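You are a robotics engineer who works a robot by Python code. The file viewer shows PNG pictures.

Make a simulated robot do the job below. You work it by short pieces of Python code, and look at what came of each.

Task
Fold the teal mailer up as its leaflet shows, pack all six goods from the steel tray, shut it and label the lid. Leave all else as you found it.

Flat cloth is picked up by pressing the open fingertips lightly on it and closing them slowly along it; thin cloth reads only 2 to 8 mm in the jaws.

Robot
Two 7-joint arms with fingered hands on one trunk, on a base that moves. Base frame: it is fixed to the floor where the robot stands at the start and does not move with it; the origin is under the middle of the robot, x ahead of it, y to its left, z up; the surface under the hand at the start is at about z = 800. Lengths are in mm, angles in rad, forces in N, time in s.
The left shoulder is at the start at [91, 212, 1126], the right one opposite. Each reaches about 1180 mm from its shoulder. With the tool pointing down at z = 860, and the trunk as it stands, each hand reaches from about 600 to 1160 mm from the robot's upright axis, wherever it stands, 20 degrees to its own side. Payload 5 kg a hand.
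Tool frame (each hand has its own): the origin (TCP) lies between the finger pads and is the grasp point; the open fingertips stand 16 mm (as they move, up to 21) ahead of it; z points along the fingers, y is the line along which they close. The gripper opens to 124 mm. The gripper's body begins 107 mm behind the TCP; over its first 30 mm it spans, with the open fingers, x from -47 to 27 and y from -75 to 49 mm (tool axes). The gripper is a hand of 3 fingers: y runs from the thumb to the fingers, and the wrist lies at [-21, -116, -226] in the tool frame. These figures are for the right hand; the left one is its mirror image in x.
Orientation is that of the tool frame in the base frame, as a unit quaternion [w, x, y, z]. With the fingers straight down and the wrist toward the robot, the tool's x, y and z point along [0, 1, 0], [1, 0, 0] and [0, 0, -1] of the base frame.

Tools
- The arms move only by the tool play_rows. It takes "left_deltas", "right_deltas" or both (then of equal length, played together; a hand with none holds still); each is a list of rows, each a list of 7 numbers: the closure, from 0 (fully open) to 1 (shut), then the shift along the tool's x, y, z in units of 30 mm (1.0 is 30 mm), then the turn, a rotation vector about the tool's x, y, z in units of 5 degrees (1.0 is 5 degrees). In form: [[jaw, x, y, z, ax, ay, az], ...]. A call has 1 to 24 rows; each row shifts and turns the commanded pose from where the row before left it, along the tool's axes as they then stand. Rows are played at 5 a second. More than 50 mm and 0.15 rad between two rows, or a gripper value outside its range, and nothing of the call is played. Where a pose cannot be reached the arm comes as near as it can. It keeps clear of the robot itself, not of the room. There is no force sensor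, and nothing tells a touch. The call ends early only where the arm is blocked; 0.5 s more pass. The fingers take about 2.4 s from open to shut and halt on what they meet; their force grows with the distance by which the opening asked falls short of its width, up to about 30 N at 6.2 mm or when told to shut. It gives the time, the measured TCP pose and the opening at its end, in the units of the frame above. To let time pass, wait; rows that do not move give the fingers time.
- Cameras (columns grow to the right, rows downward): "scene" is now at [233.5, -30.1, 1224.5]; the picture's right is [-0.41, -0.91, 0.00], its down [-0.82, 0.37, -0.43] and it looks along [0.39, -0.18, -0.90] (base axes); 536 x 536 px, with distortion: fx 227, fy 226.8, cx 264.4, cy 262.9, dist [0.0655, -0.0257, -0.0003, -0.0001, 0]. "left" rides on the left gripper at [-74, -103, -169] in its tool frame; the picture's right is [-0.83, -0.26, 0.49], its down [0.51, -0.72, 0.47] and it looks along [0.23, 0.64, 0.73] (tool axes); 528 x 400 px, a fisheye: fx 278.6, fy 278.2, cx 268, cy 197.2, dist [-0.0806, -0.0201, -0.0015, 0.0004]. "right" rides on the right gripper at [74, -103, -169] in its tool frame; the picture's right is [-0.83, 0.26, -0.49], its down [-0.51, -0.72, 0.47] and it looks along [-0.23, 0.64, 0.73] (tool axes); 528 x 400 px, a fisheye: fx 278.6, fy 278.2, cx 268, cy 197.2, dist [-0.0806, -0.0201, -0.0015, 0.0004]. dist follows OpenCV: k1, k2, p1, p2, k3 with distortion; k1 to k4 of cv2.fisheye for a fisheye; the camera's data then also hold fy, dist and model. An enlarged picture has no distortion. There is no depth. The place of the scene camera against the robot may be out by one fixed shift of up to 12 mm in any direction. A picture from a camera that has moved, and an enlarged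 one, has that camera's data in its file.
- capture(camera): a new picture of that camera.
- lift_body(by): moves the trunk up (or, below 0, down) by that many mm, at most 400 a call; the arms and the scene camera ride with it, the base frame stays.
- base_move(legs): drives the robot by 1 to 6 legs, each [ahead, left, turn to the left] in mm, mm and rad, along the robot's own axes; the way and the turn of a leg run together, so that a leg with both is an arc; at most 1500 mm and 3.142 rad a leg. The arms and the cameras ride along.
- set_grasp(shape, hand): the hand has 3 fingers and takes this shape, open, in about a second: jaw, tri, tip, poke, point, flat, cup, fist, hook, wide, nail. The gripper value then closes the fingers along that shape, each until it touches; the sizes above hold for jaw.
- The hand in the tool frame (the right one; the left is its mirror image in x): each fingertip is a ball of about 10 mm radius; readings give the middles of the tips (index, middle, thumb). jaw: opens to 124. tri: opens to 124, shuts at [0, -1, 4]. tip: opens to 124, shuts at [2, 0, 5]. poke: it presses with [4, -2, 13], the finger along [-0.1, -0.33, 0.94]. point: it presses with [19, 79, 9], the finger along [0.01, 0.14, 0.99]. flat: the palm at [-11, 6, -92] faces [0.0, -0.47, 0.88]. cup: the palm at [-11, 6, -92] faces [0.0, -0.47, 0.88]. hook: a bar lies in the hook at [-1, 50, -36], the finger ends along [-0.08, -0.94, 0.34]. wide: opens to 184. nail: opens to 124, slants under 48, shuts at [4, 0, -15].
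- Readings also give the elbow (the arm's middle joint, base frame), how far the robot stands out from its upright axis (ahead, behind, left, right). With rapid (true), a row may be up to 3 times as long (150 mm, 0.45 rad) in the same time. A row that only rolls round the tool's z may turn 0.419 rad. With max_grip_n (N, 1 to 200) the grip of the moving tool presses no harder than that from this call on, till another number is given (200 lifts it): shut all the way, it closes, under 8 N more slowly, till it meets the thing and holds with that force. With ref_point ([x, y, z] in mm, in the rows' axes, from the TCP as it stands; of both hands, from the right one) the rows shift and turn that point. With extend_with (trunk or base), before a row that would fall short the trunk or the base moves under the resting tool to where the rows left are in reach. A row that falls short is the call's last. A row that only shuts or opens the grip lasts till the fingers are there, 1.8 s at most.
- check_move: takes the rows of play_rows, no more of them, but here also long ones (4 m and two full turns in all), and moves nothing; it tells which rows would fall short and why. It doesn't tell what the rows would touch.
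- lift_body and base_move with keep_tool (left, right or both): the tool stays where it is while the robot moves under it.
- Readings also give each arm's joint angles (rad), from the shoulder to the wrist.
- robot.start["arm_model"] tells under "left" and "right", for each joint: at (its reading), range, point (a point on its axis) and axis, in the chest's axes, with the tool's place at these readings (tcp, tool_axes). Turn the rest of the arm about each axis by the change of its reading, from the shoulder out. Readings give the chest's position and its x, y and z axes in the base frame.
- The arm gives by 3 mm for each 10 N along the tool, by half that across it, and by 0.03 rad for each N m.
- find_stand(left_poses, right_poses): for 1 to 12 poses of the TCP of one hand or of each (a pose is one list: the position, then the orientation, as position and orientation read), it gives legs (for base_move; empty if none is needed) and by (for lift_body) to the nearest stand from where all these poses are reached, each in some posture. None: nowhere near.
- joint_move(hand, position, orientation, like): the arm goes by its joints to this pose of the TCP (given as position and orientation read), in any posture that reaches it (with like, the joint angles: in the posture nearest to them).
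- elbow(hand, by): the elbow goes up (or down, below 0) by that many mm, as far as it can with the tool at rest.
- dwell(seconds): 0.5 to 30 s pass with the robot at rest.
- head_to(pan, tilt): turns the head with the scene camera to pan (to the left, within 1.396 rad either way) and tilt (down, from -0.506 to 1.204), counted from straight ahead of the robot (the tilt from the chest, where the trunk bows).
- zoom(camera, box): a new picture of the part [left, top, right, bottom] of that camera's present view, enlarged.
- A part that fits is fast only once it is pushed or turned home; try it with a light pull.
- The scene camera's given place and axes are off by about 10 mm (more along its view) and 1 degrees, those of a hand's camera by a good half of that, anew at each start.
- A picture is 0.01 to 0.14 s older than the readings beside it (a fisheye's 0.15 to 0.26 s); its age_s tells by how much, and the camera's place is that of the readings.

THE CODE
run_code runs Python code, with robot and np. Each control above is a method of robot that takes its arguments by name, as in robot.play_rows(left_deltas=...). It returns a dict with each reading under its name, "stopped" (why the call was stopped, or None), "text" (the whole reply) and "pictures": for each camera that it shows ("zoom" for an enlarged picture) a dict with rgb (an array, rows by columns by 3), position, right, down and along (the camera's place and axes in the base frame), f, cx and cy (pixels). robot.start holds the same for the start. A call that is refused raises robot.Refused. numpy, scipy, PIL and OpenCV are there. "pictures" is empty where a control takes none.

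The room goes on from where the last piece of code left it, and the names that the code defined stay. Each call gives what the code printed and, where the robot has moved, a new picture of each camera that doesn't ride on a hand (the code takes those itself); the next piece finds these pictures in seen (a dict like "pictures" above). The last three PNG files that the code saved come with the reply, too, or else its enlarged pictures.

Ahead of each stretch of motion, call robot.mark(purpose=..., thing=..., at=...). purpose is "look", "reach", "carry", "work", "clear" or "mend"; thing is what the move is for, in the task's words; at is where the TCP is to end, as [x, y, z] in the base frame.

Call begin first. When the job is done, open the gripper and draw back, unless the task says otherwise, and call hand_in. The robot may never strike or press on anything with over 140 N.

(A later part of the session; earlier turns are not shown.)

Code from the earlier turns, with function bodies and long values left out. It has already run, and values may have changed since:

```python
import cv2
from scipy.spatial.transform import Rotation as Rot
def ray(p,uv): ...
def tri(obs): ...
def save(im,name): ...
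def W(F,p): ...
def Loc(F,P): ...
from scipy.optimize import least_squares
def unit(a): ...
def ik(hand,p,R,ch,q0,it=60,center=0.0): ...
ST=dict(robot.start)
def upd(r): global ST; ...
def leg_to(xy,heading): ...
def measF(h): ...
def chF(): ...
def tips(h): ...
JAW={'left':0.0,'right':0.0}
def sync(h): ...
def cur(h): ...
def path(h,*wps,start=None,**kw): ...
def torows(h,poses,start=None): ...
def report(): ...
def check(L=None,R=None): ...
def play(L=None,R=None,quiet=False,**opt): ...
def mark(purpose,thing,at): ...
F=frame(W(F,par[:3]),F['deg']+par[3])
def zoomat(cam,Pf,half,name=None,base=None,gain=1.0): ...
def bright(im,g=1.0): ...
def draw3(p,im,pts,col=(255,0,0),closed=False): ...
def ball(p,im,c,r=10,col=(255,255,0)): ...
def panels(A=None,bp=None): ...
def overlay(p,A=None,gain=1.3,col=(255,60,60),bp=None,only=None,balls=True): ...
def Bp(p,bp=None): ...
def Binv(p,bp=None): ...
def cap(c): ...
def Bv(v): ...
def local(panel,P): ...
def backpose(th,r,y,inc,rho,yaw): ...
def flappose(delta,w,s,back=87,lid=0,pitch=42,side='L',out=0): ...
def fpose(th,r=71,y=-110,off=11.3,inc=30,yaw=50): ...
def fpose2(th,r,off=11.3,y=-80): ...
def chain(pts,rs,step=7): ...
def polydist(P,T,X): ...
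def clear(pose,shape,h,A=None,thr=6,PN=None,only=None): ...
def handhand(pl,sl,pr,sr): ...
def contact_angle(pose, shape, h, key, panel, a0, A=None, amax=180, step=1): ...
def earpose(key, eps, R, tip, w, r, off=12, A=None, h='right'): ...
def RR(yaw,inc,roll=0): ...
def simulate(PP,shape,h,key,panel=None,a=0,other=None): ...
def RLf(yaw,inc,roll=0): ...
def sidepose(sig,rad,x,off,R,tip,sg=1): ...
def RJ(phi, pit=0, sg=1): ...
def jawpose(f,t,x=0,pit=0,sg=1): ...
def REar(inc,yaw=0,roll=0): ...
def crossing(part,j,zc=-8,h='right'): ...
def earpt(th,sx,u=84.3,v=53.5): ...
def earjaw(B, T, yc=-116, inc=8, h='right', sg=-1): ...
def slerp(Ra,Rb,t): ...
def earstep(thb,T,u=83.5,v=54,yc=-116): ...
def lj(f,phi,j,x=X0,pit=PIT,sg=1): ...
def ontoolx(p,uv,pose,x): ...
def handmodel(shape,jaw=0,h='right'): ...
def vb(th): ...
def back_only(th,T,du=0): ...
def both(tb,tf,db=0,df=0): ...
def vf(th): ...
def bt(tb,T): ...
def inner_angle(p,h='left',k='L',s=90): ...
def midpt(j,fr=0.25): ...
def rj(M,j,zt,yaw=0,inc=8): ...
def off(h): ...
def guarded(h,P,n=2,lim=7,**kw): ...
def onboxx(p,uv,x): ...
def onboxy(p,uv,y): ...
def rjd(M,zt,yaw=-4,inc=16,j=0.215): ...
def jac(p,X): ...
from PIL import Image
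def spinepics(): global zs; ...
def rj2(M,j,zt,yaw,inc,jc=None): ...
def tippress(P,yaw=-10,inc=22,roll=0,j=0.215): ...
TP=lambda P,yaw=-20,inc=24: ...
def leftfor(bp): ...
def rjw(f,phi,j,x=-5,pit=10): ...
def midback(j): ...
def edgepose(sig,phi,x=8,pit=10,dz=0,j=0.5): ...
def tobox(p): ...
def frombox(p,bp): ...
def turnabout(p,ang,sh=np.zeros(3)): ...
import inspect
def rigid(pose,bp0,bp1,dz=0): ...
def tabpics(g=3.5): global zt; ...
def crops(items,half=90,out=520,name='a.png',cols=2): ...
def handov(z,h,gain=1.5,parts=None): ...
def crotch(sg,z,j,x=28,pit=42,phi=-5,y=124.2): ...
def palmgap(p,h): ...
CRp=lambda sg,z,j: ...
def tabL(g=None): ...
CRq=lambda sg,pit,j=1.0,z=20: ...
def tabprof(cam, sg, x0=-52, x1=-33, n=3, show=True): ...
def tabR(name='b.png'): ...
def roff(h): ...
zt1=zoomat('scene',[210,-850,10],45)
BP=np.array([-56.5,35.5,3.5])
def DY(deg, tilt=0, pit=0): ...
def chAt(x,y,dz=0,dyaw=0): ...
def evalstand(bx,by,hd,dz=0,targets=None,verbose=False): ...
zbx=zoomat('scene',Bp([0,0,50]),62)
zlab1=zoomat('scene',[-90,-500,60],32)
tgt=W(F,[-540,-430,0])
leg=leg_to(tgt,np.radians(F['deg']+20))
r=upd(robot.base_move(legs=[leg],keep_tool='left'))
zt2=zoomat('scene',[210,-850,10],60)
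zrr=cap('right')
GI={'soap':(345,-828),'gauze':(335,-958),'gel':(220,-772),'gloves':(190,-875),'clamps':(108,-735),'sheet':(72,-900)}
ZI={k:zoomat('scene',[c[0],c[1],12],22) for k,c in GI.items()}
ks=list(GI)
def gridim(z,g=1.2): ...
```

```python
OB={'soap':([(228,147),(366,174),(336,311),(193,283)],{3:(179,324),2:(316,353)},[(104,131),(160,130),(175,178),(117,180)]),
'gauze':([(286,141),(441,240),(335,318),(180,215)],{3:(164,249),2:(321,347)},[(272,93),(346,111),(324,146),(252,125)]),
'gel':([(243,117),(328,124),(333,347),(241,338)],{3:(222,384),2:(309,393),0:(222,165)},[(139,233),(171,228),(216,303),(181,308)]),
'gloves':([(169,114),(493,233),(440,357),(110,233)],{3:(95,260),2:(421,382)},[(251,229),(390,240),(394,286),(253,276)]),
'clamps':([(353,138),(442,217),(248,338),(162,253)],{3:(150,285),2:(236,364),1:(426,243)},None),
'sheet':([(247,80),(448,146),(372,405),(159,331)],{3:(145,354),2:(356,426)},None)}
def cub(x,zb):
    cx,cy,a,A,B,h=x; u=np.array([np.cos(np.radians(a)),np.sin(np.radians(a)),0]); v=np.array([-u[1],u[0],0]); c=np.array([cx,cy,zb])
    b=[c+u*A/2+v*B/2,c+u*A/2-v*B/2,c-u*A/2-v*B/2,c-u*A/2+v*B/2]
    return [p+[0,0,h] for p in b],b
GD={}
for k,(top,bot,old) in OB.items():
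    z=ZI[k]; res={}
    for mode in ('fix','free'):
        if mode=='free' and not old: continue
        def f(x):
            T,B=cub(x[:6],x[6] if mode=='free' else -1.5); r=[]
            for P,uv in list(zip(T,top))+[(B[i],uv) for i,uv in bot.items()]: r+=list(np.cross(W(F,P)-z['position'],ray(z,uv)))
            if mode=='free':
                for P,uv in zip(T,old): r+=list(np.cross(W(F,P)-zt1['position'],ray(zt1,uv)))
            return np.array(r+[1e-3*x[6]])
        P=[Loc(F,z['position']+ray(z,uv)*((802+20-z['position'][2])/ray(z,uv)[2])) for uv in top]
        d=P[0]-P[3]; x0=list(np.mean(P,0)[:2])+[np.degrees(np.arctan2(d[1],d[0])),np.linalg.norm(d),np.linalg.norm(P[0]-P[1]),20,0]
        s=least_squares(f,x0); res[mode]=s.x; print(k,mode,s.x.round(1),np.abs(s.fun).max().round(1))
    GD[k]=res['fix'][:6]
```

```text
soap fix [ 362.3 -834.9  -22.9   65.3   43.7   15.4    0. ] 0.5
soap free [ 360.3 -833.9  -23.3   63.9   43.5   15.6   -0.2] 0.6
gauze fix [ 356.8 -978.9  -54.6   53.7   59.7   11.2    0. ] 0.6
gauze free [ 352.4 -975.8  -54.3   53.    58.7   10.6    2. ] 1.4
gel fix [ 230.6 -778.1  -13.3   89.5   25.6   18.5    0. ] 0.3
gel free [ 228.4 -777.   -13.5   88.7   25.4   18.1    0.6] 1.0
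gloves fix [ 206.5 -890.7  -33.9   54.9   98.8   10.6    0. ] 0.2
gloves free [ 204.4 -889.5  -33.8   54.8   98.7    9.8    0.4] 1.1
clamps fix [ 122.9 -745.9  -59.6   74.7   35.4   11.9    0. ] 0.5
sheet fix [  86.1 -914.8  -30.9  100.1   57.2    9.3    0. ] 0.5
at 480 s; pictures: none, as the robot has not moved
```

```python
def onzF(z,uv,h): 
    d=ray(z,uv); return Loc(F,z['position']+d*((F['o'][2]+h-z['position'][2])/d[2]))
TR=np.array([onzF(zt2,uv,11) for uv in ((84,417),(505,474),(456,92),(108,56))]); print(TR.round())
# item: cx,cy,angle of axis u, A (along u), B (along v), h
IT={}
for k,x in GD.items():
    cx,cy,a,A,B,h=x; cx-=1.5; cy+=0.8; h+=1.3
    if k=='gloves': IT[k]=dict(c=np.array([cx,cy]),g=a,w=A,l=B,h=h)
    else: IT[k]=dict(c=np.array([cx,cy]),g=a+90,w=B,l=A,h=h)
    print(k,{a:np.round(b,1) for a,b in IT[k].items()})
def jfor(w): return float(np.clip(1-w/124.,0,1))
def itemdist(X,it,zb=-1):
    a=np.radians(it['g']); v=np.array([np.cos(a),np.sin(a)]); u=np.array([-v[1],v[0]]); d=X[:,:2]-it['c']
    q=np.stack([np.abs(d@v)-it['w']/2,np.abs(d@u)-it['l']/2,np.abs(X[:,2]-zb-it['h']/2)-it['h']/2],1)
    return np.linalg.norm(np.maximum(q,0),axis=1)
def traydist(X):
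    out=1e9
    for i in range(4):
        a,b=TR[i],TR[(i+1)%4]; t=np.clip((X-a)@(b-a)/((b-a)@(b-a)),0,1); P=a+t[:,None]*(b-a); P[:,2]=np.minimum(X[:,2],11)
        out=np.minimum(out,np.linalg.norm(X-P,axis=1)-8)
    return out
def grasp(k,extra=16,z=14.5):
    it=IT[k]; R=DY(it['g']); return (np.array([*it['c'],z])+R[:,0]*2.0,R,jfor(it['w']+extra))
for k in IT:
    p=grasp(k); S=np.vstack(list(handmodel('jaw',p[2],'right').values())); X=p[0]+S[:,:3]@p[1].T
    print(k,round(p[2],2),'rim',round((traydist(X)-S[:,3]).min(),1),{n:round((itemdist(X,IT[n])-S[:,3]).min(),1) for n in IT if (itemdist(X,IT[n])-S[:,3]).min()<20},{a:b for a,b in clear(p,'jaw','right',thr=30).items() if 'leaf' in a})
def place(k,x,y,zb,extra=0,tilt=0):
    R=DY(BP[2]+90); return (Bp([x,y,zb+15.5])+R[:,0]*2.0,R,jfor(IT[k]['w']+extra))
for k,x,y,zb in (('sheet',3,33,0),('gloves',3,-50,0),('gauze',3,33,11),('clamps',3,-50,12),('soap',3,33,23),('gel',3,-50,25)):
    p=place(k,x,y,zb,10); print(k,{a:b for a,b in clear(p,'jaw','right',thr=14).items() if not a.endswith(('base','table'))})
```

```text
[[   75.  -669.    11.]
 [   -1.  -961.    11.]
 [  397. -1067.    11.]
 [  471.  -772.    11.]]
soap {'c': array([ 360.8, -834.1]), 'g': np.float64(67.1), 'w': np.float64(43.7), 'l': np.float64(65.3), 'h': np.float64(16.7)}
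gauze {'c': array([ 355.3, -978.1]), 'g': np.float64(35.4), 'w': np.float64(59.7), 'l': np.float64(53.7), 'h': np.float64(12.5)}
gel {'c': array([ 229.1, -777.3]), 'g': np.float64(76.7), 'w': np.float64(25.6), 'l': np.float64(89.5), 'h': np.float64(19.8)}
gloves {'c': array([ 205. , -889.9]), 'g': np.float64(-33.9), 'w': np.float64(54.9), 'l': np.float64(98.8), 'h': np.float64(11.9)}
clamps {'c': array([ 121.4, -745.1]), 'g': np.float64(30.4), 'w': np.float64(35.4), 'l': np.float64(74.7), 'h': np.float64(13.2)}
sheet {'c': array([  84.6, -914. ]), 'g': np.float64(59.1), 'w': np.float64(57.2), 'l': np.float64(100.1), 'h': np.float64(10.6)}
soap 0.52 rim 17.1 {'soap': np.float64(7.5)} {'idx-leaflet': -12.0, 'mid-leaflet': -12.0, 'th-leaflet': -17.0, 'palm-leaflet': -20.0, 'wrist-leaflet': -46.0, 'cam-leaflet': -22.0}
gauze 0.39 rim -2.0 {'gauze': np.float64(7.4)} {'idx-leaflet': -12.0, 'mid-leaflet': -12.0, 'th-leaflet': -17.0, 'palm-leaflet': -20.0, 'wrist-leaflet': -44.4, 'cam-leaflet': -7.5}
gel 0.66 rim 1.2 {'gel': np.float64(7.6), 'gloves': np.float64(15.5)} {'idx-leaflet': -12.0, 'mid-leaflet': -12.0, 'th-leaflet': -17.0, 'palm-leaflet': -20.0, 'wrist-leaflet': -31.3}
gloves 0.43 rim 72.5 {'gloves': np.float64(7.4)} {'idx-leaflet': -12.0, 'mid-leaflet': -12.0, 'th-leaflet': -11.8, 'palm-leaflet': -16.6}
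clamps 0.59 rim 8.9 {'gel': np.float64(19.5), 'clamps': np.float64(7.5)} {'idx-leaflet': -11.0, 'mid-leaflet': -11.4, 'th-leaflet': 21.7, 'palm-leaflet': 11.7}
sheet 0.41 rim 3.5 {'sheet': np.float64(7.4)} {'idx-leaflet': 12.2, 'mid-leaflet': -4.9}
sheet {'mid-eBL': 12.7, 'mid-inL': 5.1}
gloves {'th-eFR': 13.7, 'th-eBR': 13.1, 'th-sR': 13.5, 'th-p1R': 8.4, 'th-inR': 3.9}
gauze {'mid-eBL': 12.1, 'mid-p1L': 11.2, 'mid-inL': 4.5}
clamps {'th-p1R': 10.7, 'th-inR': 8.0}
soap {'mid-p1L': 11.7, 'mid-inL': 8.6}
gel {'th-inR': 13.0}
at 480 s; pictures: none, as the robot has not moved
```

```python
za=zoomat('scene',[395,-1050,10],16); zb=zoomat('scene',[75,-680,5],20)
save(np.hstack([gridim(za),gridim(zb)]),'a.png')
save(np.array(Image.fromarray(bright(zt1['rgb'],1.2)[30:164,280:414]).resize((536,536),Image.BICUBIC)),'b.png')
zl=zoomat('scene',[190,-440,110],85); save(gridim(zl),'c.png')
```

```text
at 480 s; pictures: a.png, b.png, c.png
```

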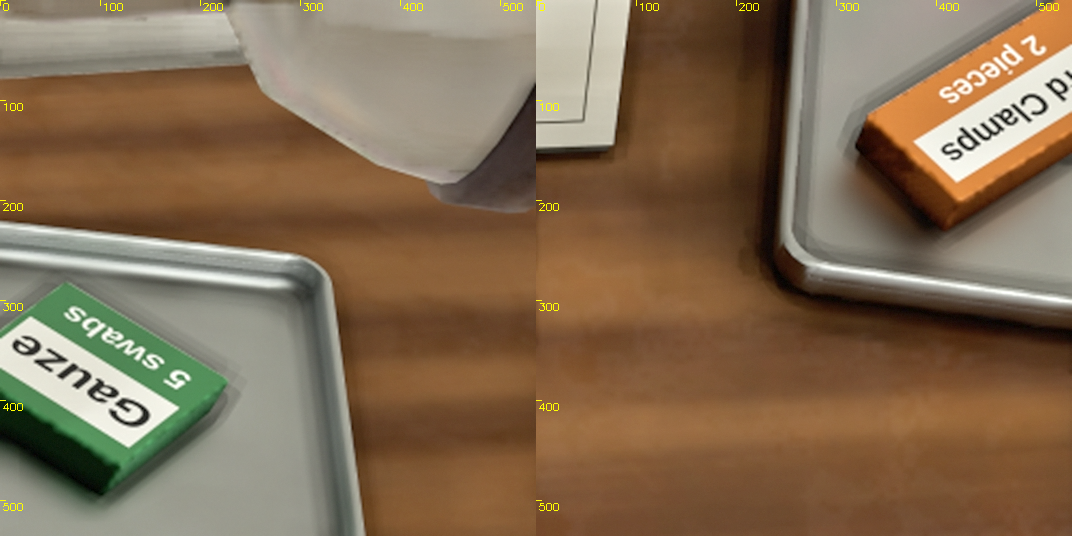

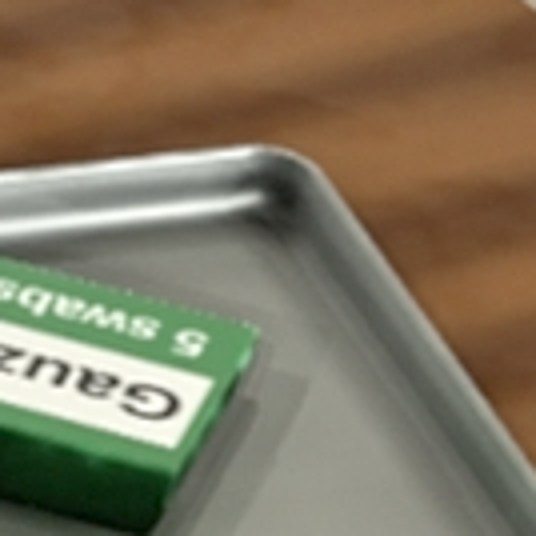

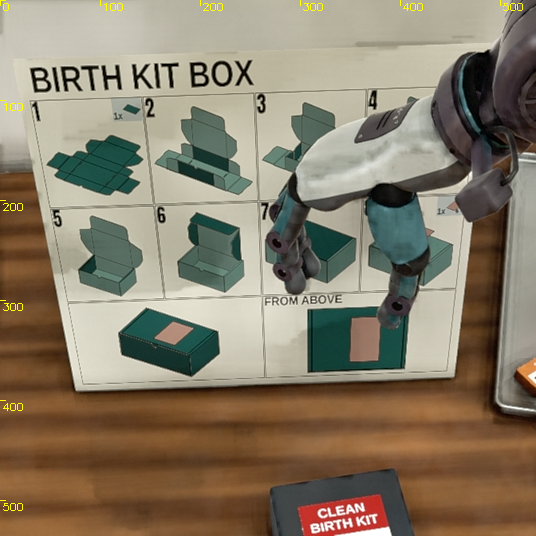

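```python
print(onzF(zb,(78,152),-3).round(),onzF(zl,(76,392),-3).round())
src=inspect.getsource(clear).replace("np.maximum(X[:,1]+220,0)**2","np.maximum(X[:,1]+220,0)**2+np.maximum(-660-X[:,1],0)**2"); exec(src)
def traydist(X):
    out=1e9
    for i in range(4):
        a,b=TR[i],TR[(i+1)%4]; t=np.clip((X-a)@(b-a)/((b-a)@(b-a)),0,1); P=a+t[:,None]*(b-a); P[:,2]=np.minimum(X[:,2],10)
        out=np.minimum(out,np.linalg.norm(X-P,axis=1)-3.5)
    return out
for k in IT:
    p=grasp(k); S=np.vstack(list(handmodel('jaw',p[2],'right').values())); X=p[0]+S[:,:3]@p[1].T
    print(k,'rim',round((traydist(X)-S[:,3]).min(),1),{a:b for a,b in clear(p,'jaw','right',thr=40).items() if 'leaf' in a})
from scipy.interpolate import CubicSpline
def flow(h,pts,Rend,jend,vmax=45,wmax=0.135,r0=0.0,r1=1.0,j0=0.0,j1=1.0,rad=45,start=None,vend=None):
    # rounded polyline through pts, orientation/jaw blended over the fraction r0..r1 / j0..j1 of its length
    a=start or cur(h); P=[a[0]]+[np.array(p,float) for p in pts]; C=[P[0]]
    for i in range(1,len(P)-1):
        u=P[i-1]-P[i]; v=P[i+1]-P[i]; r=min(rad,0.5*np.linalg.norm(u),0.5*np.linalg.norm(v)); A=P[i]+unit(u)*r; B=P[i]+unit(v)*r
        C+=[(1-t)**2*A+2*t*(1-t)*P[i]+t*t*B for t in np.linspace(0,1,9)]
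    C=np.array(C+[P[-1]]); s=np.r_[0,np.cumsum(np.linalg.norm(np.diff(C,axis=0),axis=1))]; L=s[-1]
    w=Rot.from_matrix(a[1].T@Rend).as_rotvec(); v=min(vmax,wmax*L*(r1-r0)/max(np.linalg.norm(w),1e-6))
    ss=np.linspace(0,L,400); vel=np.minimum(v,np.minimum(20+0.7*ss,(vend or 14)+0.7*(L-ss))); T=np.r_[0,np.cumsum(np.diff(ss)/vel[1:])]
    n=int(np.ceil(T[-1])); out=[]
    for t in np.linspace(0,T[-1],n+1)[1:]:
        x=np.interp(t,T,ss); fr=np.clip((x/L-r0)/(r1-r0),0,1); fj=np.clip((x/L-j0)/(j1-j0),0,1)
        out.append((np.array([np.interp(x,s,C[:,i]) for i in range(3)]),a[1]@Rot.from_rotvec(w*fr).as_matrix(),a[2]+(jend-a[2])*fj))
    return out
def simarm(h,P,q=None):
    q=np.array(ST[h+'_joint angles']) if q is None else q; ch=chF(); mm=9; em=0; dq=0
    for p in P:
        q0=q; q,e,m,J=ik(h,p[0],p[1],ch,q); mm=min(mm,m); em=max(em,e); dq=max(dq,np.abs(q-q0).max())
    return q,round(em,1),round(mm,2),round(dq,2)
def minclear(h,P,thr=12,skip=(),A=None):
    out={}
    for p in P:
        for k,v in clear(p,'jaw',h,A,thr=thr).items():
            if not k.endswith(tuple(skip)) or not skip: out[k]=min(out.get(k,99),v)
    return out
g=grasp('sheet'); P=flow('right',[[70,-800,165],g[0]+[0,0,50]],g[1],g[2],rad=120)
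print(len(P),simarm('right',P),minclear('right',P)); t=check(None,P)
if t.startswith('every'):
    mark('reach','Plastic Sheet',g[0]); play(R=P,max_grip_n=10)
    def itemov(z,g=1.2):
        im=bright(z['rgb'],g).copy()
        for k,it in IT.items():
            if it.get('gone'): continue
            T,B=cub([*it['c'],it['g']-90,it['l'],it['w'],it['h']],it.get('zb',-1.5))
            if ((W(F,np.array(T))-z['position'])@z['along']).min()>20: draw3(z,im,np.array(T),(255,60,60),True); draw3(z,im,np.array(B),(255,160,60),True)
        for t in tips('right'):
            if (W(F,t)-z['position'])@z['along']>20: ball(z,im,t)
        return im
    z=zoomat('right',[*IT['sheet']['c'],5],70); save(itemov(z),'a.png'); zsh=z
    z=cap('right'); save(itemov(z),'b.png')
```

```text
[ 124. -639.   -3.] [ 140. -218.   -3.]
soap rim 21.9 {}
gauze rim 3.3 {}
gel rim 6.2 {'mid-leaflet': 49.6}
gloves rim 77.1 {}
clamps rim 13.7 {'idx-leaflet': 38.6, 'mid-leaflet': 52.8}
sheet rim 8.3 {}
12 (array([ 1.84,  1.78, -2.07,  1.68,  2.24, -0.69, -1.26]), np.float64(0.0), np.float64(0.32), np.float64(0.17)) {}
every row is in reach
right fingertips at the last pose, as now bent (base frame): [[415.0, -920.0, 862.0], [432.0, -939.0, 862.0], [356.0, -986.0, 864.0]]
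TEXT: ["right joints allow a turn about the tool's z of: [0.349, -2.443]"]
t 483.7
left at [-103.17  302.91  169.25] off [-3.06  1.18 -0.2 ] rot off [0. 0. 0.] w 46.8 q [ 0.98  1.07 -0.49  1.3   1.83 -1.65 -1.89] elb [-547.  232.  354.]
   tips [[-107.2, 268.0, 162.7], [-84.3, 270.4, 168.9], [-104.1, 338.6, 165.9]]
right at [  82.63 -911.21   65.65] off [-0.25  1.8   1.15] rot off [-0.01 -0.11  0.16] w 71.8 q [ 1.81  1.78 -2.04  1.69  2.25 -0.69 -1.26] elb [ -336. -1084.   513.]
   tips [[98.6, -867.6, 60.9], [118.7, -879.3, 60.8], [58.3, -951.3, 62.1]]
at 484 s; pictures: scene, a.png, b.png
```

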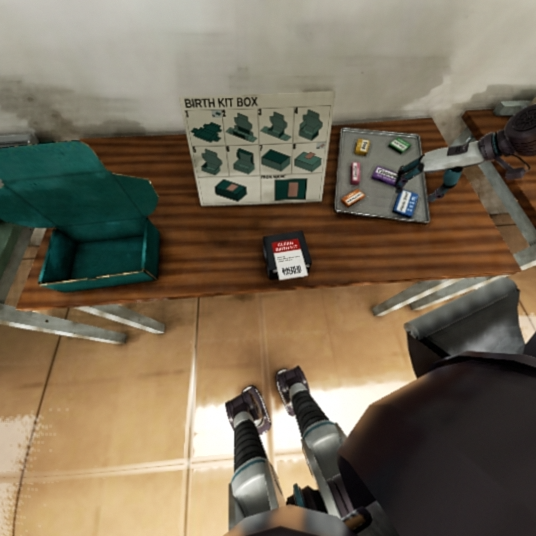

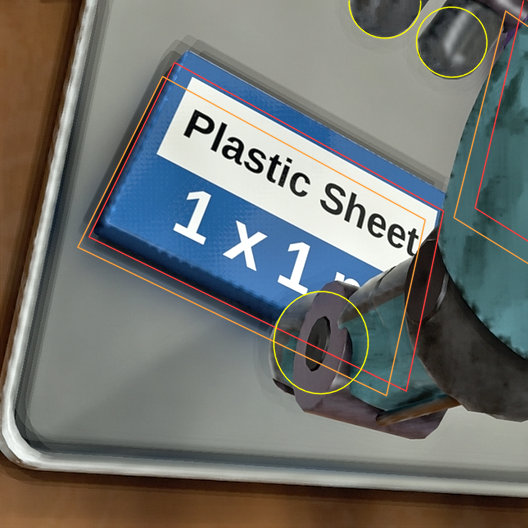

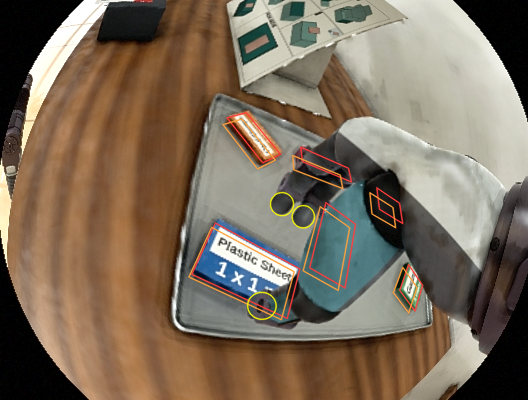

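```python
zs=ZI['sheet']
for a,b in (((193,77),(196,325)),((157,153),(297,360)),((185,50),(159,331)),((92,248),(356,426))):
    X,res=tri([(zsh,a),(zs,b)]); print(Loc(F,X).round(1),res.round(1),onzF(zs,b,9).round(1),onzF(zsh,a,9).round(1))
print(Loc(F,zsh['position']),Loc(F,zs['position']))
zc=zoomat('right',[*IT['clamps']['c'],5],30); save(itemov(zc),'a.png')
zg=zoomat('right',[*IT['gauze']['c'],5],30); save(itemov(zg),'b.png')
zlf=zoomat('scene',[150,-520,45],26); save(gridim(zlf),'c.png')
```

```text
[  57.8 -871.    13. ] [2. 2.] [  58.3 -873.7    9. ] [  61.8 -868.5    9. ]
[  43.7 -893.9   13.7] [2.2 2.2] [  44.5 -897.4    9. ] [  47.8 -891.6    9. ]
[  57.5 -861.5   11.3] [1.7 1.7] [  57.1 -862.9    9. ] [  60.4 -859.7    9. ]
[  29.6 -914.1   -1.1] [1.1 1.1] [  21.8 -906.1    9. ] [  27.7 -915.8    9. ]
[ -39.52 -963.88  233.81] [-392.14 -406.05  641.1 ]
at 484 s; pictures: a.png, b.png, c.png
```

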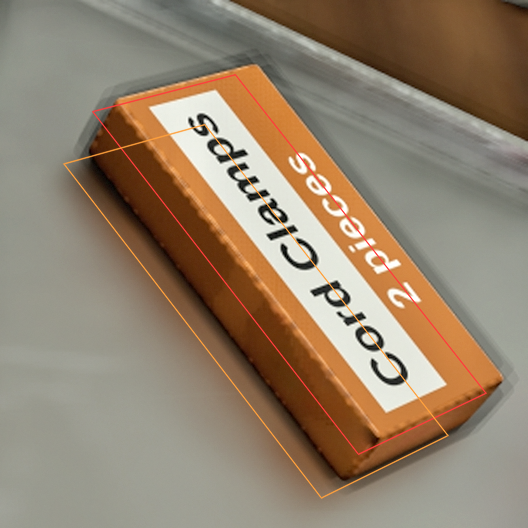

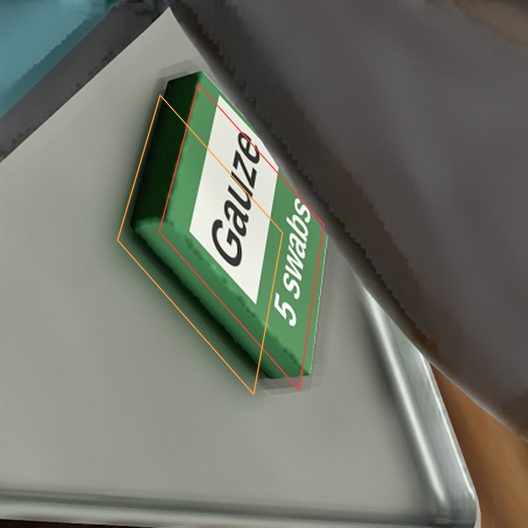

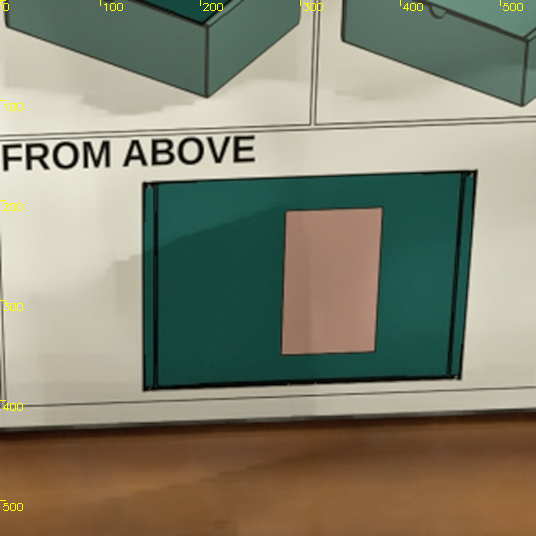

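```python
for k in IT: IT[k]['c']=IT[k]['c']+[1.3,2.0]; IT[k]['zb']=1.5
g=grasp('sheet',z=16.0)
P=path('right',(g[0]+[0,0,18],g[1],g[2],1),(g[0]+[0,0,5],None,None,1),g+(1,))
play(R=P,quiet=True); print(off('right'),tips('right').round(1))
z=zoomat('right',[*IT['sheet']['c'],5],60); save(itemov(z),'a.png')
```

```text
TEXT: ["right joints allow a turn about the tool's z of: [0.349, -2.443]"]
[-2.4   1.64  1.35] [[  97.7 -865.8   12.7]
 [ 117.8 -877.4   12.6]
 [  57.4 -949.4   13.7]]
at 485 s; pictures: scene, a.png
```

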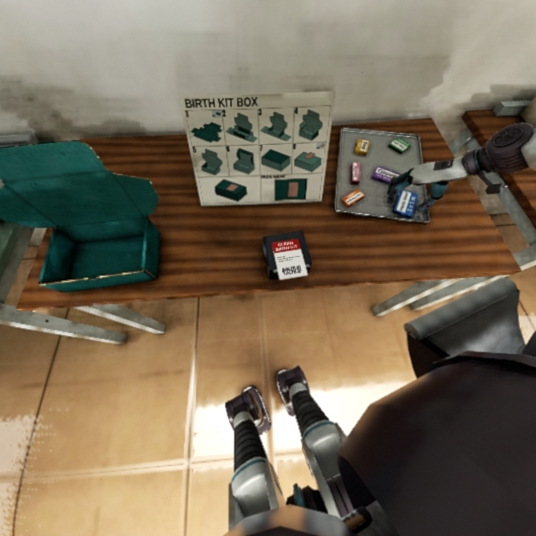

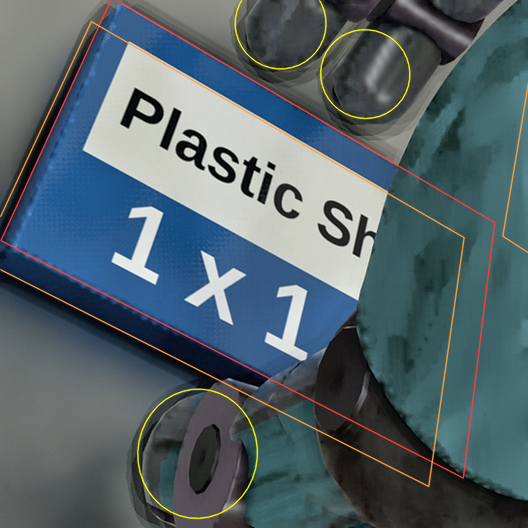

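```python
g=grasp('sheet',z=14.5)
P=path('right',(g[0],g[1],jfor(57),1),(None,None,jfor(45),2))
play(R=P,quiet=True,max_grip_n=10); print(off('right'),ST['right_width'],tips('right').round(1))
mark('carry','Plastic Sheet',place('sheet',3,32,0)[0])
P=path('right',(g[0]+[0,0,10],None,None,1),(g[0]+[0,0,32],None,None,1))
play(R=P,quiet=True); print(off('right'),ST['right_width'],tips('right').round(1))
z=zoomat('right',[*IT['sheet']['c'],25],70); save(itemov(z),'a.png')
z=zoomat('scene',[*IT['sheet']['c'],25],25); save(itemov(z),'b.png')
```

```text
TEXT: ["right joints allow a turn about the tool's z of: [0.349, -2.443]"]
[-0.81  2.94  4.65] 56.6 [[  93.3 -872.1   14.8]
 [ 114.6 -885.5   14.4]
 [  61.9 -944.1   15.9]]
TEXT: ["right joints allow a turn about the tool's z of: [0.349, -2.443]"]
[-0.25  0.7   0.25] 51.2 [[  94.2 -876.5   41.6]
 [ 114.8 -889.1   41.8]
 [  64.5 -943.6   42.8]]
at 487 s; pictures: scene, a.png, b.png
```

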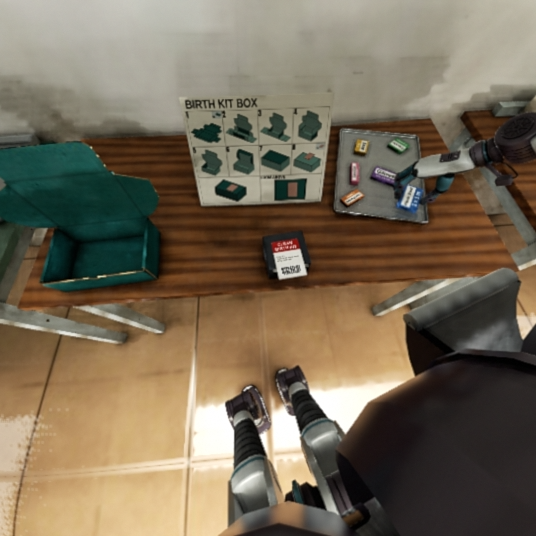

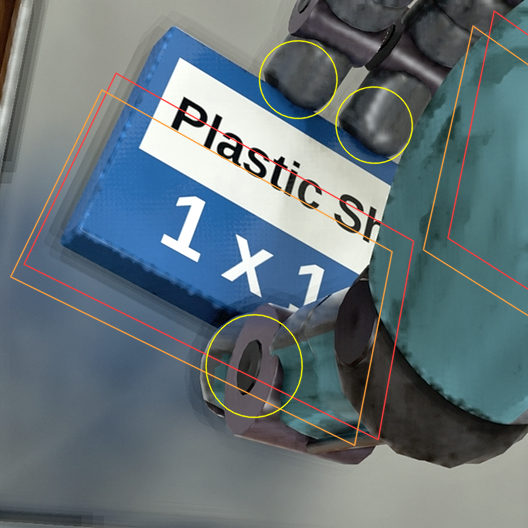

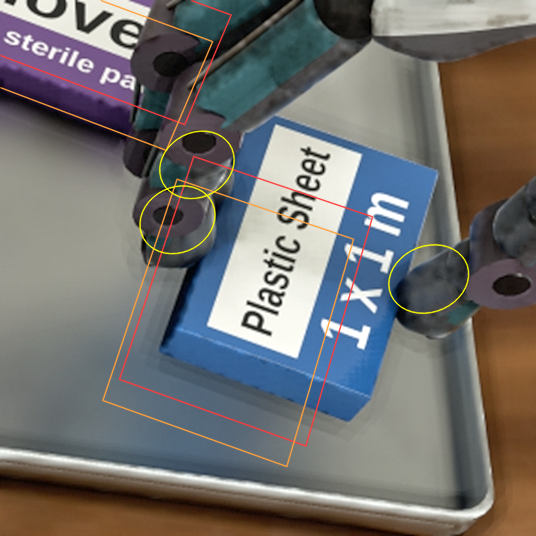

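```python
zr=zoomat('right',[*IT['sheet']['c'],25],70)
p,R=measF('right')
for a,b in (((180,58),(208,330)),((140,148),(298,357)),((62,243),(350,419))):
    X,res=tri([(zr,a),(z,b)]); X=Loc(F,X); print(X.round(1),res.round(1),'tool',(R.T@(X-p)).round(1))
print(ST['right_fingertips'])
```

```text
[  56.7 -873.5   41.8] [3.9 3.9] tool [42.3 17.6  5. ]
[  43.4 -896.1   42.1] [3.1 3.1] tool [42.1 -8.6  4.7]
[  27.8 -912.9   30.4] [3.1 3.1] tool [ 46.8 -31.   16.3]
[[8.6, 34.3, 5.1], [-15.6, 34.0, 4.9], [-0.4, -38.5, 3.9]]
at 487 s; pictures: 1600_zoom.png
```

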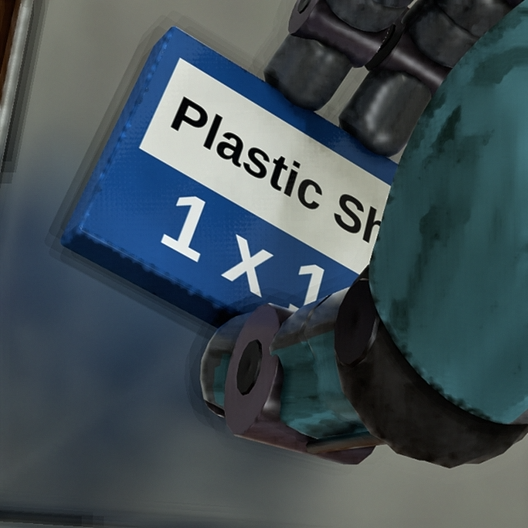

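```python
def itemclear(k,P,A=None):
    it=IT[k]; PN=panels(A); out={}
    g=np.array([[x,y,z] for x in np.linspace(-it['l']/2-2,it['l']/2-2,5) for y in np.linspace(-it['w']/2-2,it['w']/2-2,4) for z in (17,17-it['h'])])
    for p in P:
        X=p[0]+g@p[1].T
        for n,(Q,T) in PN.items():
            if n.startswith(('slot','base','e')): continue
            d=polydist(Q,T,X).min()
            if d<20: out[n]=min(out.get(n,99),round(float(d),1))
    return out
def placep(k,x,y,z):
    R=DY(BP[2]+90); return (Bp([x,y,z])+R[:,0]*2.0+R[:,1]*2.0,R,JAW['right'])
def carrypath(k,x,y,z):
    c=cur('right'); pl=placep(k,x,y,z); up=np.array([c[0][0]-10,c[0][1],120]); 
    via=[up,[min(c[0][0]-60,20),-690,165],[pl[0][0]-5,pl[0][1]-150,160],[pl[0][0],pl[0][1],150],pl[0]]
    if c[0][1]>-800: via[1]=[0,-620,165]
    return flow('right',via,pl[1],c[2],r0=0.05,r1=0.72,rad=60,vend=8),pl
def docarry(k,x,y,z):
    P,pl=carrypath(k,x,y,z); s=simarm('right',P); mc=minclear('right',P,skip=('base','table')); ic=itemclear(k,P)
    print(len(P),s,mc,ic); t=robot.check_move(right_deltas=torows('right',[P[int(round(i))] for i in np.linspace(0,len(P)-1,min(24,len(P)))])[0])['text']
    ok=t.startswith('every') and min(list(mc.values())+[9])>2 and min(list(ic.values())+[9])>4
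    if not ok: print(t); return False
    mark('carry',NAME[k],pl[0]); play(R=P,quiet=True); print('off',off('right').round(1),'w',ST['right_width']); return True
NAME={'sheet':'Plastic Sheet','gloves':'Gloves','gauze':'Gauze','soap':'Soap','clamps':'Cord Clamps','gel':'Cord Gel'}
zbx=zoomat('scene',Bp([0,0,50]),70); save(overlay(zbx,gain=2.2,only=['base','front','back','sL','sR','lid','dL','dR'],balls=False),'a.png')
P,pl=carrypath('sheet',3,30,18); print(len(P),simarm('right',P),minclear('right',P,skip=('base','table')),itemclear('sheet',P))
for p in P: print(p[0].round(),end=' ')
```

```text
28 (array([ 1.57,  0.09, -1.8 ,  1.39,  1.22, -0.63,  0.15]), np.float64(0.0), np.float64(0.22), np.float64(0.12)) {} {}
[  80. -911.   76.] [  72. -898.  117.] [  61. -858.  131.] [  51. -816.  139.] [  40. -773.  148.] [  30. -730.  156.] [  21. -687.  162.] [  14. -643.  164.] [   8. -599.  164.] [   2. -555.  164.] [  -4. -511.  164.] [ -10. -466.  163.] [ -16. -422.  163.] [ -22. -378.  162.] [ -28. -334.  162.] [ -34. -290.  162.] [ -40. -245.  161.] [ -46. -201.  161.] [ -52. -157.  161.] [ -58. -113.  160.] [-61. -68. 159.] [-60. -24. 156.] [-59.  21. 152.] [-58.  57. 129.] [-57.  68.  87.] [-57.  68.  48.] [-57.  68.  28.] [-57.  68.  18.]
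at 487 s; pictures: a.png
```

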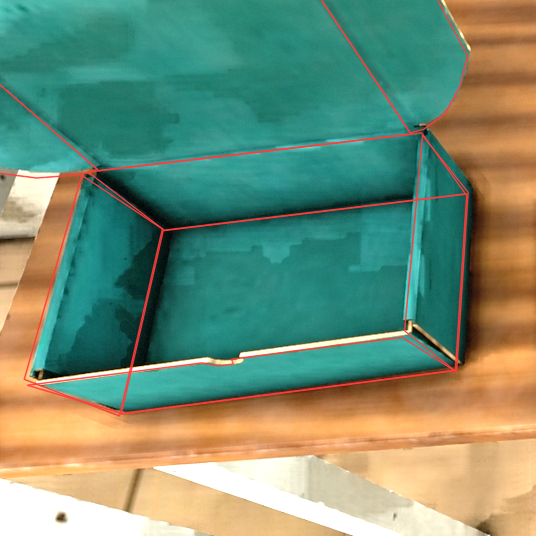

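```python
ok=docarry('sheet',3,30,18)
print(Binv(measF('right')[0]).round(1),[Binv(t).round(1) for t in tips('right')])
z=zoomat('left',Bp([0,30,10]),70); save(bright(z['rgb'],2),'a.png')
z=zoomat('right',Bp([0,30,10]),110); save(overlay(z,gain=2,only=['base','front','back','inL','inR']),'b.png')
```

```text
28 (array([ 1.57,  0.09, -1.8 ,  1.39,  1.22, -0.63,  0.15]), np.float64(0.0), np.float64(0.22), np.float64(0.12)) {} {}
TEXT: ["right joints allow a turn about the tool's z of: [2.443, -3.491]"]
TEXT: ["right joints allow a turn about the tool's z of: [2.618, -1.571]"]
off [1.5 0.7 0.7] w 50.9
[ 2.6 32.6 18.7] [array([-6. , 66.9, 13.7]), array([18.2, 66.6, 13.9]), array([ 3. , -5.9, 14.8])]
at 493 s; pictures: scene, a.png, b.png
```

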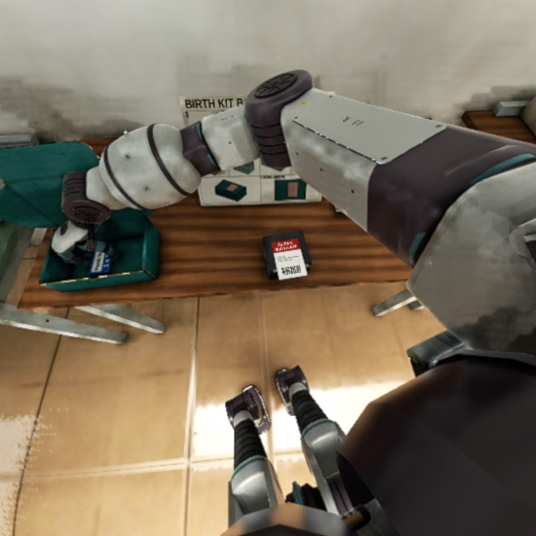

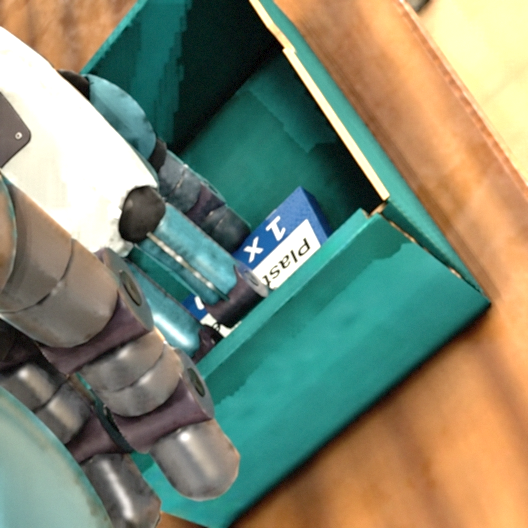

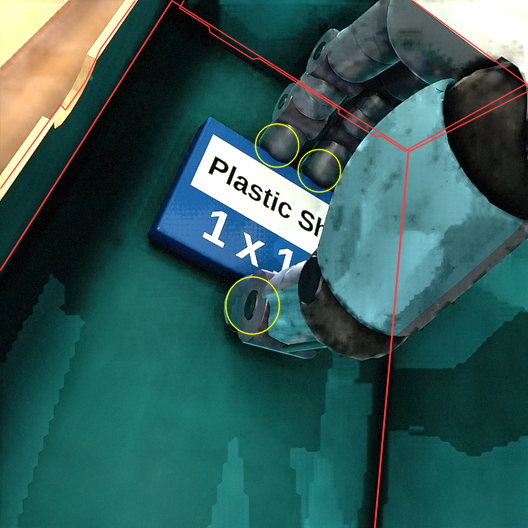

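```python
def release(k,dz=-1.0):
    c=cur('right'); mark('clear',NAME[k],c[0]+[0,0,130]); IT[k]['gone']=True
    play(R=path('right',(c[0]+[0,0,dz],None,jfor(IT[k]['w']+7),2)),quiet=True)
def goto(k,hz=45):
    c=cur('right'); g=grasp(k,z=17); top=g[0]+[0,0,hz]
    via=[c[0]+[0,0,155-c[0][2]],[c[0][0]+5,c[0][1]-150,160],[20,-690,165],[top[0]-25,top[1]+15,135],top]
    P=flow('right',via,g[1],g[2],r0=0.25,r1=0.92,j0=0.25,j1=0.8,rad=60)
    s=simarm('right',P); mc=minclear('right',P,skip=('base','table')); print(len(P),s,mc)
    t=robot.check_move(right_deltas=torows('right',[P[int(round(i))] for i in np.linspace(0,len(P)-1,min(24,len(P)))])[0])['text']
    if not t.startswith('every') or min(list(mc.values())+[9])<2: print(t); return False
    mark('reach',NAME[k],g[0]); play(R=P,quiet=True); print('off',off('right').round(1)); return True
release('sheet'); print(ST['right_width'])
if goto('gloves'):
    z=zoomat('right',[*IT['gloves']['c'],5],70); save(itemov(z),'a.png')
z=zoomat('scene',Bp([0,0,30]),60); save(bright(z['rgb'],2),'b.png')
```

```text
TEXT: ["right joints allow a turn about the tool's z of: [2.618, -1.571]"]
64.9
28 (array([ 1.53,  1.54, -1.75,  1.81,  0.67, -0.99,  1.66]), np.float64(0.0), np.float64(0.02), np.float64(0.17)) {'mid-p1L': 10.1, 'mid-inL': 8.0}
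TEXT: ["right joints allow a turn about the tool's z of: [1.745, -4.014]"]
TEXT: ["right joints allow a turn about the tool's z of: [1.92, -0.698]"]
off [-0.7  1.   0.1]
at 501 s; pictures: scene, a.png, b.png
```

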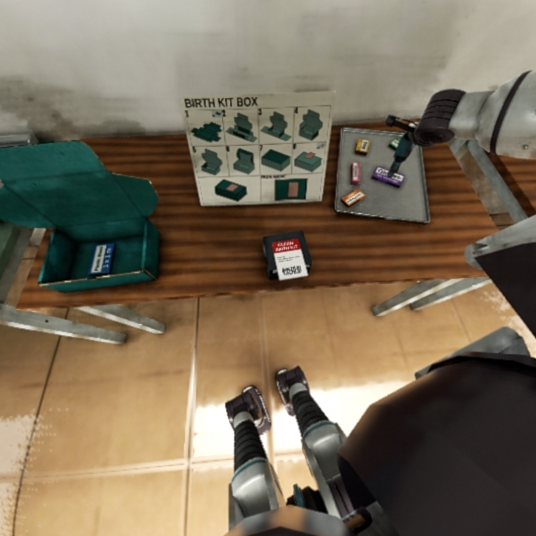

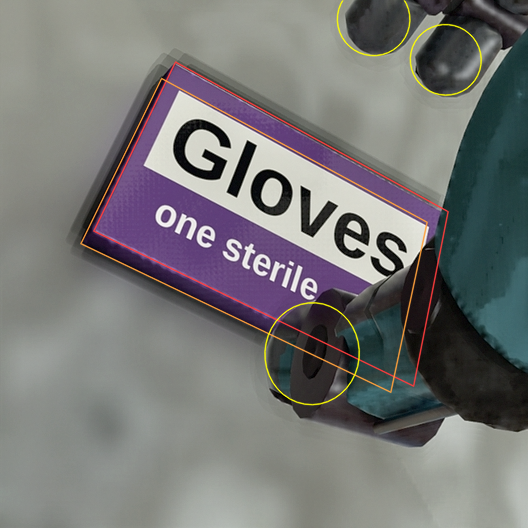

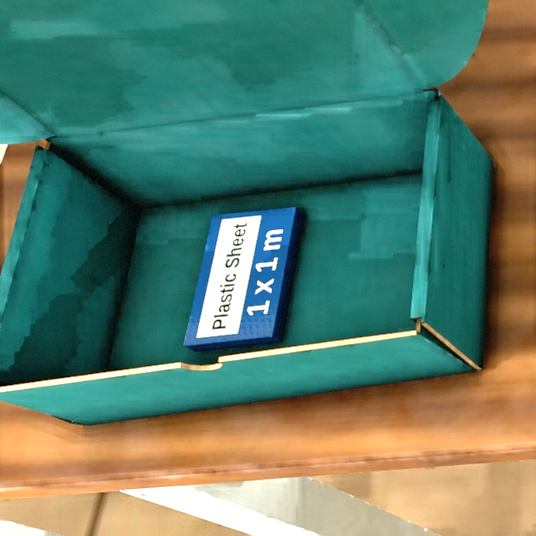

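```python
def pick(k,z=15.5):
    g=grasp(k,z=z); w=IT[k]['w']
    P=path('right',(g[0]+[0,0,18],g[1],g[2],1),(g[0]+[0,0,5],None,None,1),g+(1,),(None,None,jfor(w),1),(None,None,jfor(w-12),2))
    play(R=P,quiet=True,max_grip_n=10); print('closed',off('right').round(1),ST['right_width'],tips('right')[:,2].round(1))
    mark('carry',NAME[k],Bp([0,0,30]))
    play(R=path('right',(g[0]+[0,0,10],None,None,1),(g[0]+[0,0,30],None,None,1)),quiet=True); print('lifted',ST['right_width'])
    z=zoomat('right',[*IT[k]['c'],30],70); save(itemov(z),'a.png')
    z=zoomat('scene',[*IT[k]['c'],25],25); save(itemov(z),'b.png')
pick('gloves')
```

```text
TEXT: ["right joints allow a turn about the tool's z of: [1.92, -0.698]"]
closed [-0.8  2.   3.3] 53.3 [13.8 13.7 14.7]
TEXT: ["right joints allow a turn about the tool's z of: [1.92, -0.698]"]
lifted 50.2
at 504 s; pictures: scene, a.png, b.png
```

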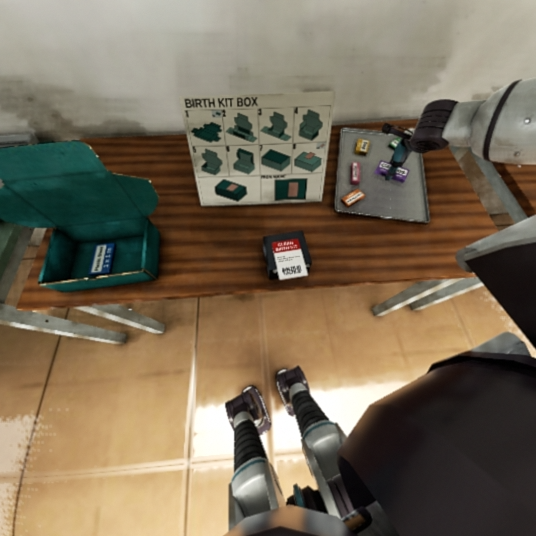

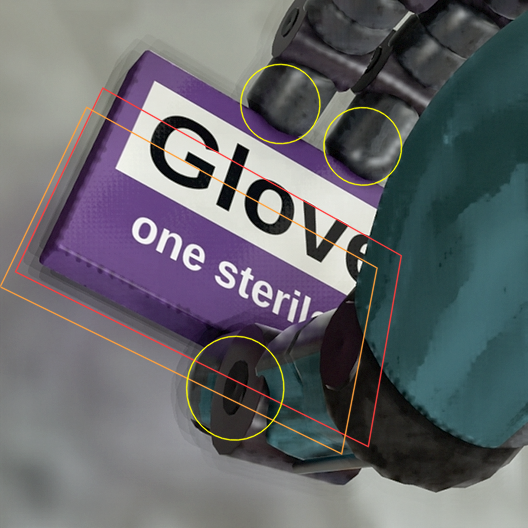

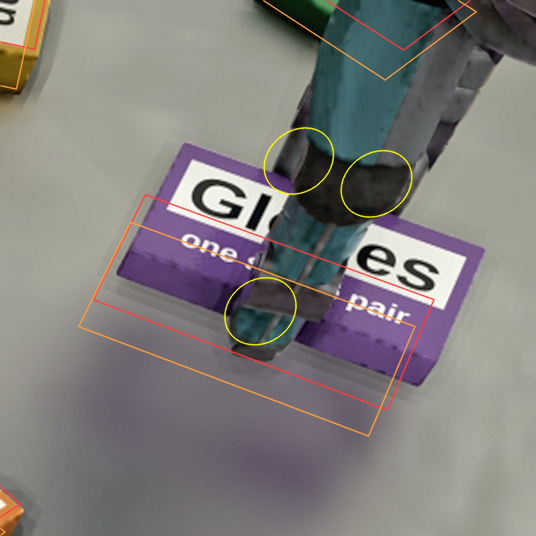

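```python
if docarry('gloves',3,-50,17.5):
    print(Binv(measF('right')[0]).round(1),[Binv(t).round(1) for t in tips('right')])
    z=zoomat('right',Bp([0,-40,10]),110); save(overlay(z,gain=2,only=['base','front','back','inL','inR']),'b.png')
```

```text
27 (array([ 1.43,  0.28, -1.61,  1.59,  1.08, -0.78,  0.1 ]), np.float64(0.0), np.float64(0.05), np.float64(0.13)) {'th-inR': 10.3} {}
TEXT: ["right joints allow a turn about the tool's z of: [2.094, -3.84]"]
TEXT: ["right joints allow a turn about the tool's z of: [2.967, -2.967]"]
off [2.1 1.8 1.6] w 48.9
[  3.2 -46.3  19.1] [array([ -4.6, -13.1,  13.5]), array([ 18.4, -11.9,  14.1]), array([  2.8, -84.3,  14.9])]
at 511 s; pictures: scene, b.png
```

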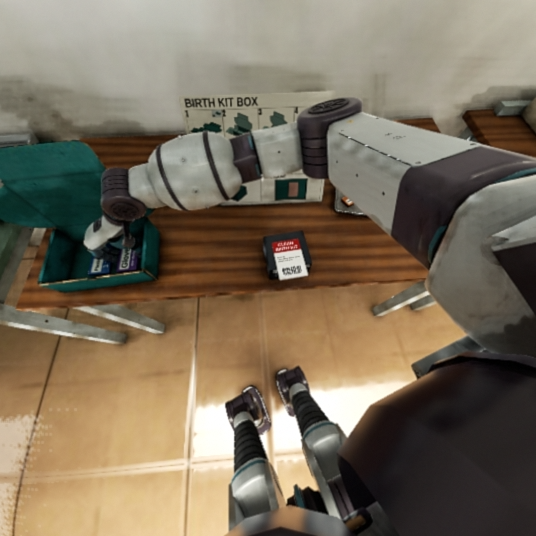

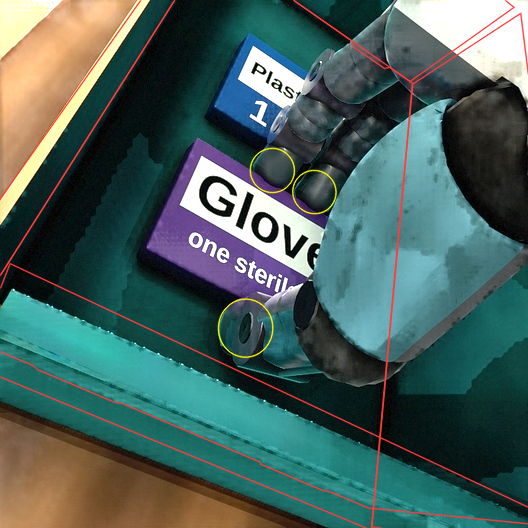

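```python
IT['gloves']['w']=53
release('gloves',dz=0); print(ST['right_width'])
if goto('gauze'):
    z=zoomat('right',[*IT['gauze']['c'],5],70); save(itemov(z),'a.png')
z=zoomat('scene',Bp([0,0,30]),60); save(bright(z['rgb'],2),'b.png')
```

```text
TEXT: ["right joints allow a turn about the tool's z of: [2.967, -2.967]"]
60.1
30 (array([ 1.44,  1.27, -1.56,  0.86,  2.36, -0.76, -1.08]), np.float64(0.0), np.float64(0.2), np.float64(0.18)) {'th-p1R': 11.7, 'th-inR': 8.8}
TEXT: ["right joints allow a turn about the tool's z of: [0.873, -3.316]"]
TEXT: ["right joints allow a turn about the tool's z of: [0.349, -0.524]"]
off [-2.7  0.9  0.7]
at 519 s; pictures: scene, a.png, b.png
```

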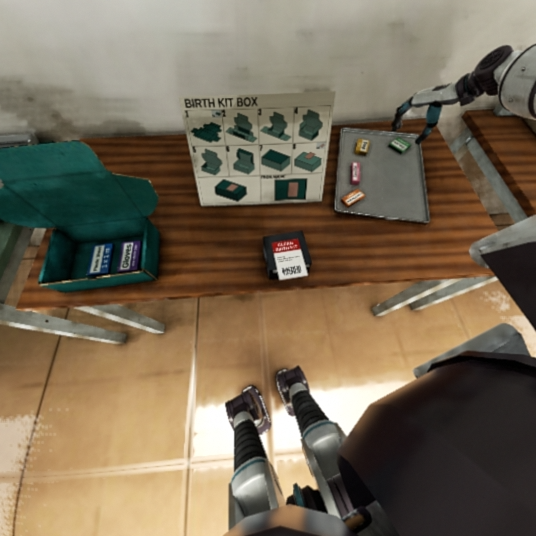

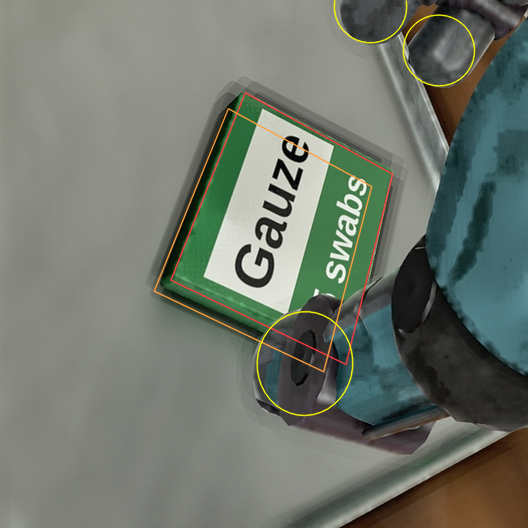

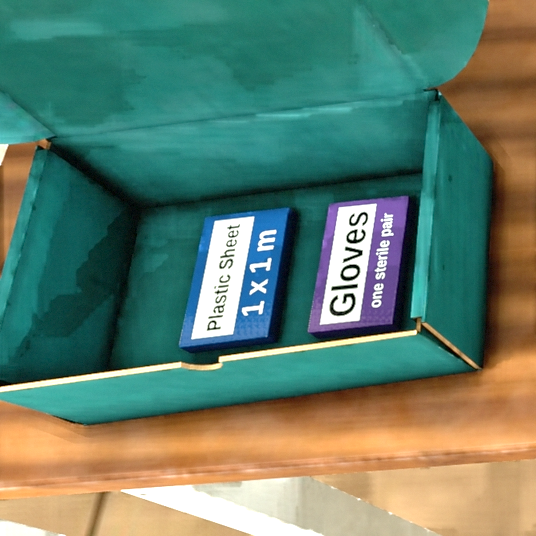

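```python
IT['gauze']['w']=58.5
pick('gauze')
```

```text
TEXT: ["right joints allow a turn about the tool's z of: [0.349, -0.349]"]
closed [-2.1  0.5  2.8] 56.1 [14.6 12.7 15.2]
TEXT: ["right joints allow a turn about the tool's z of: [0.349, -0.349]"]
lifted 53.8
at 522 s; pictures: scene, a.png, b.png
```

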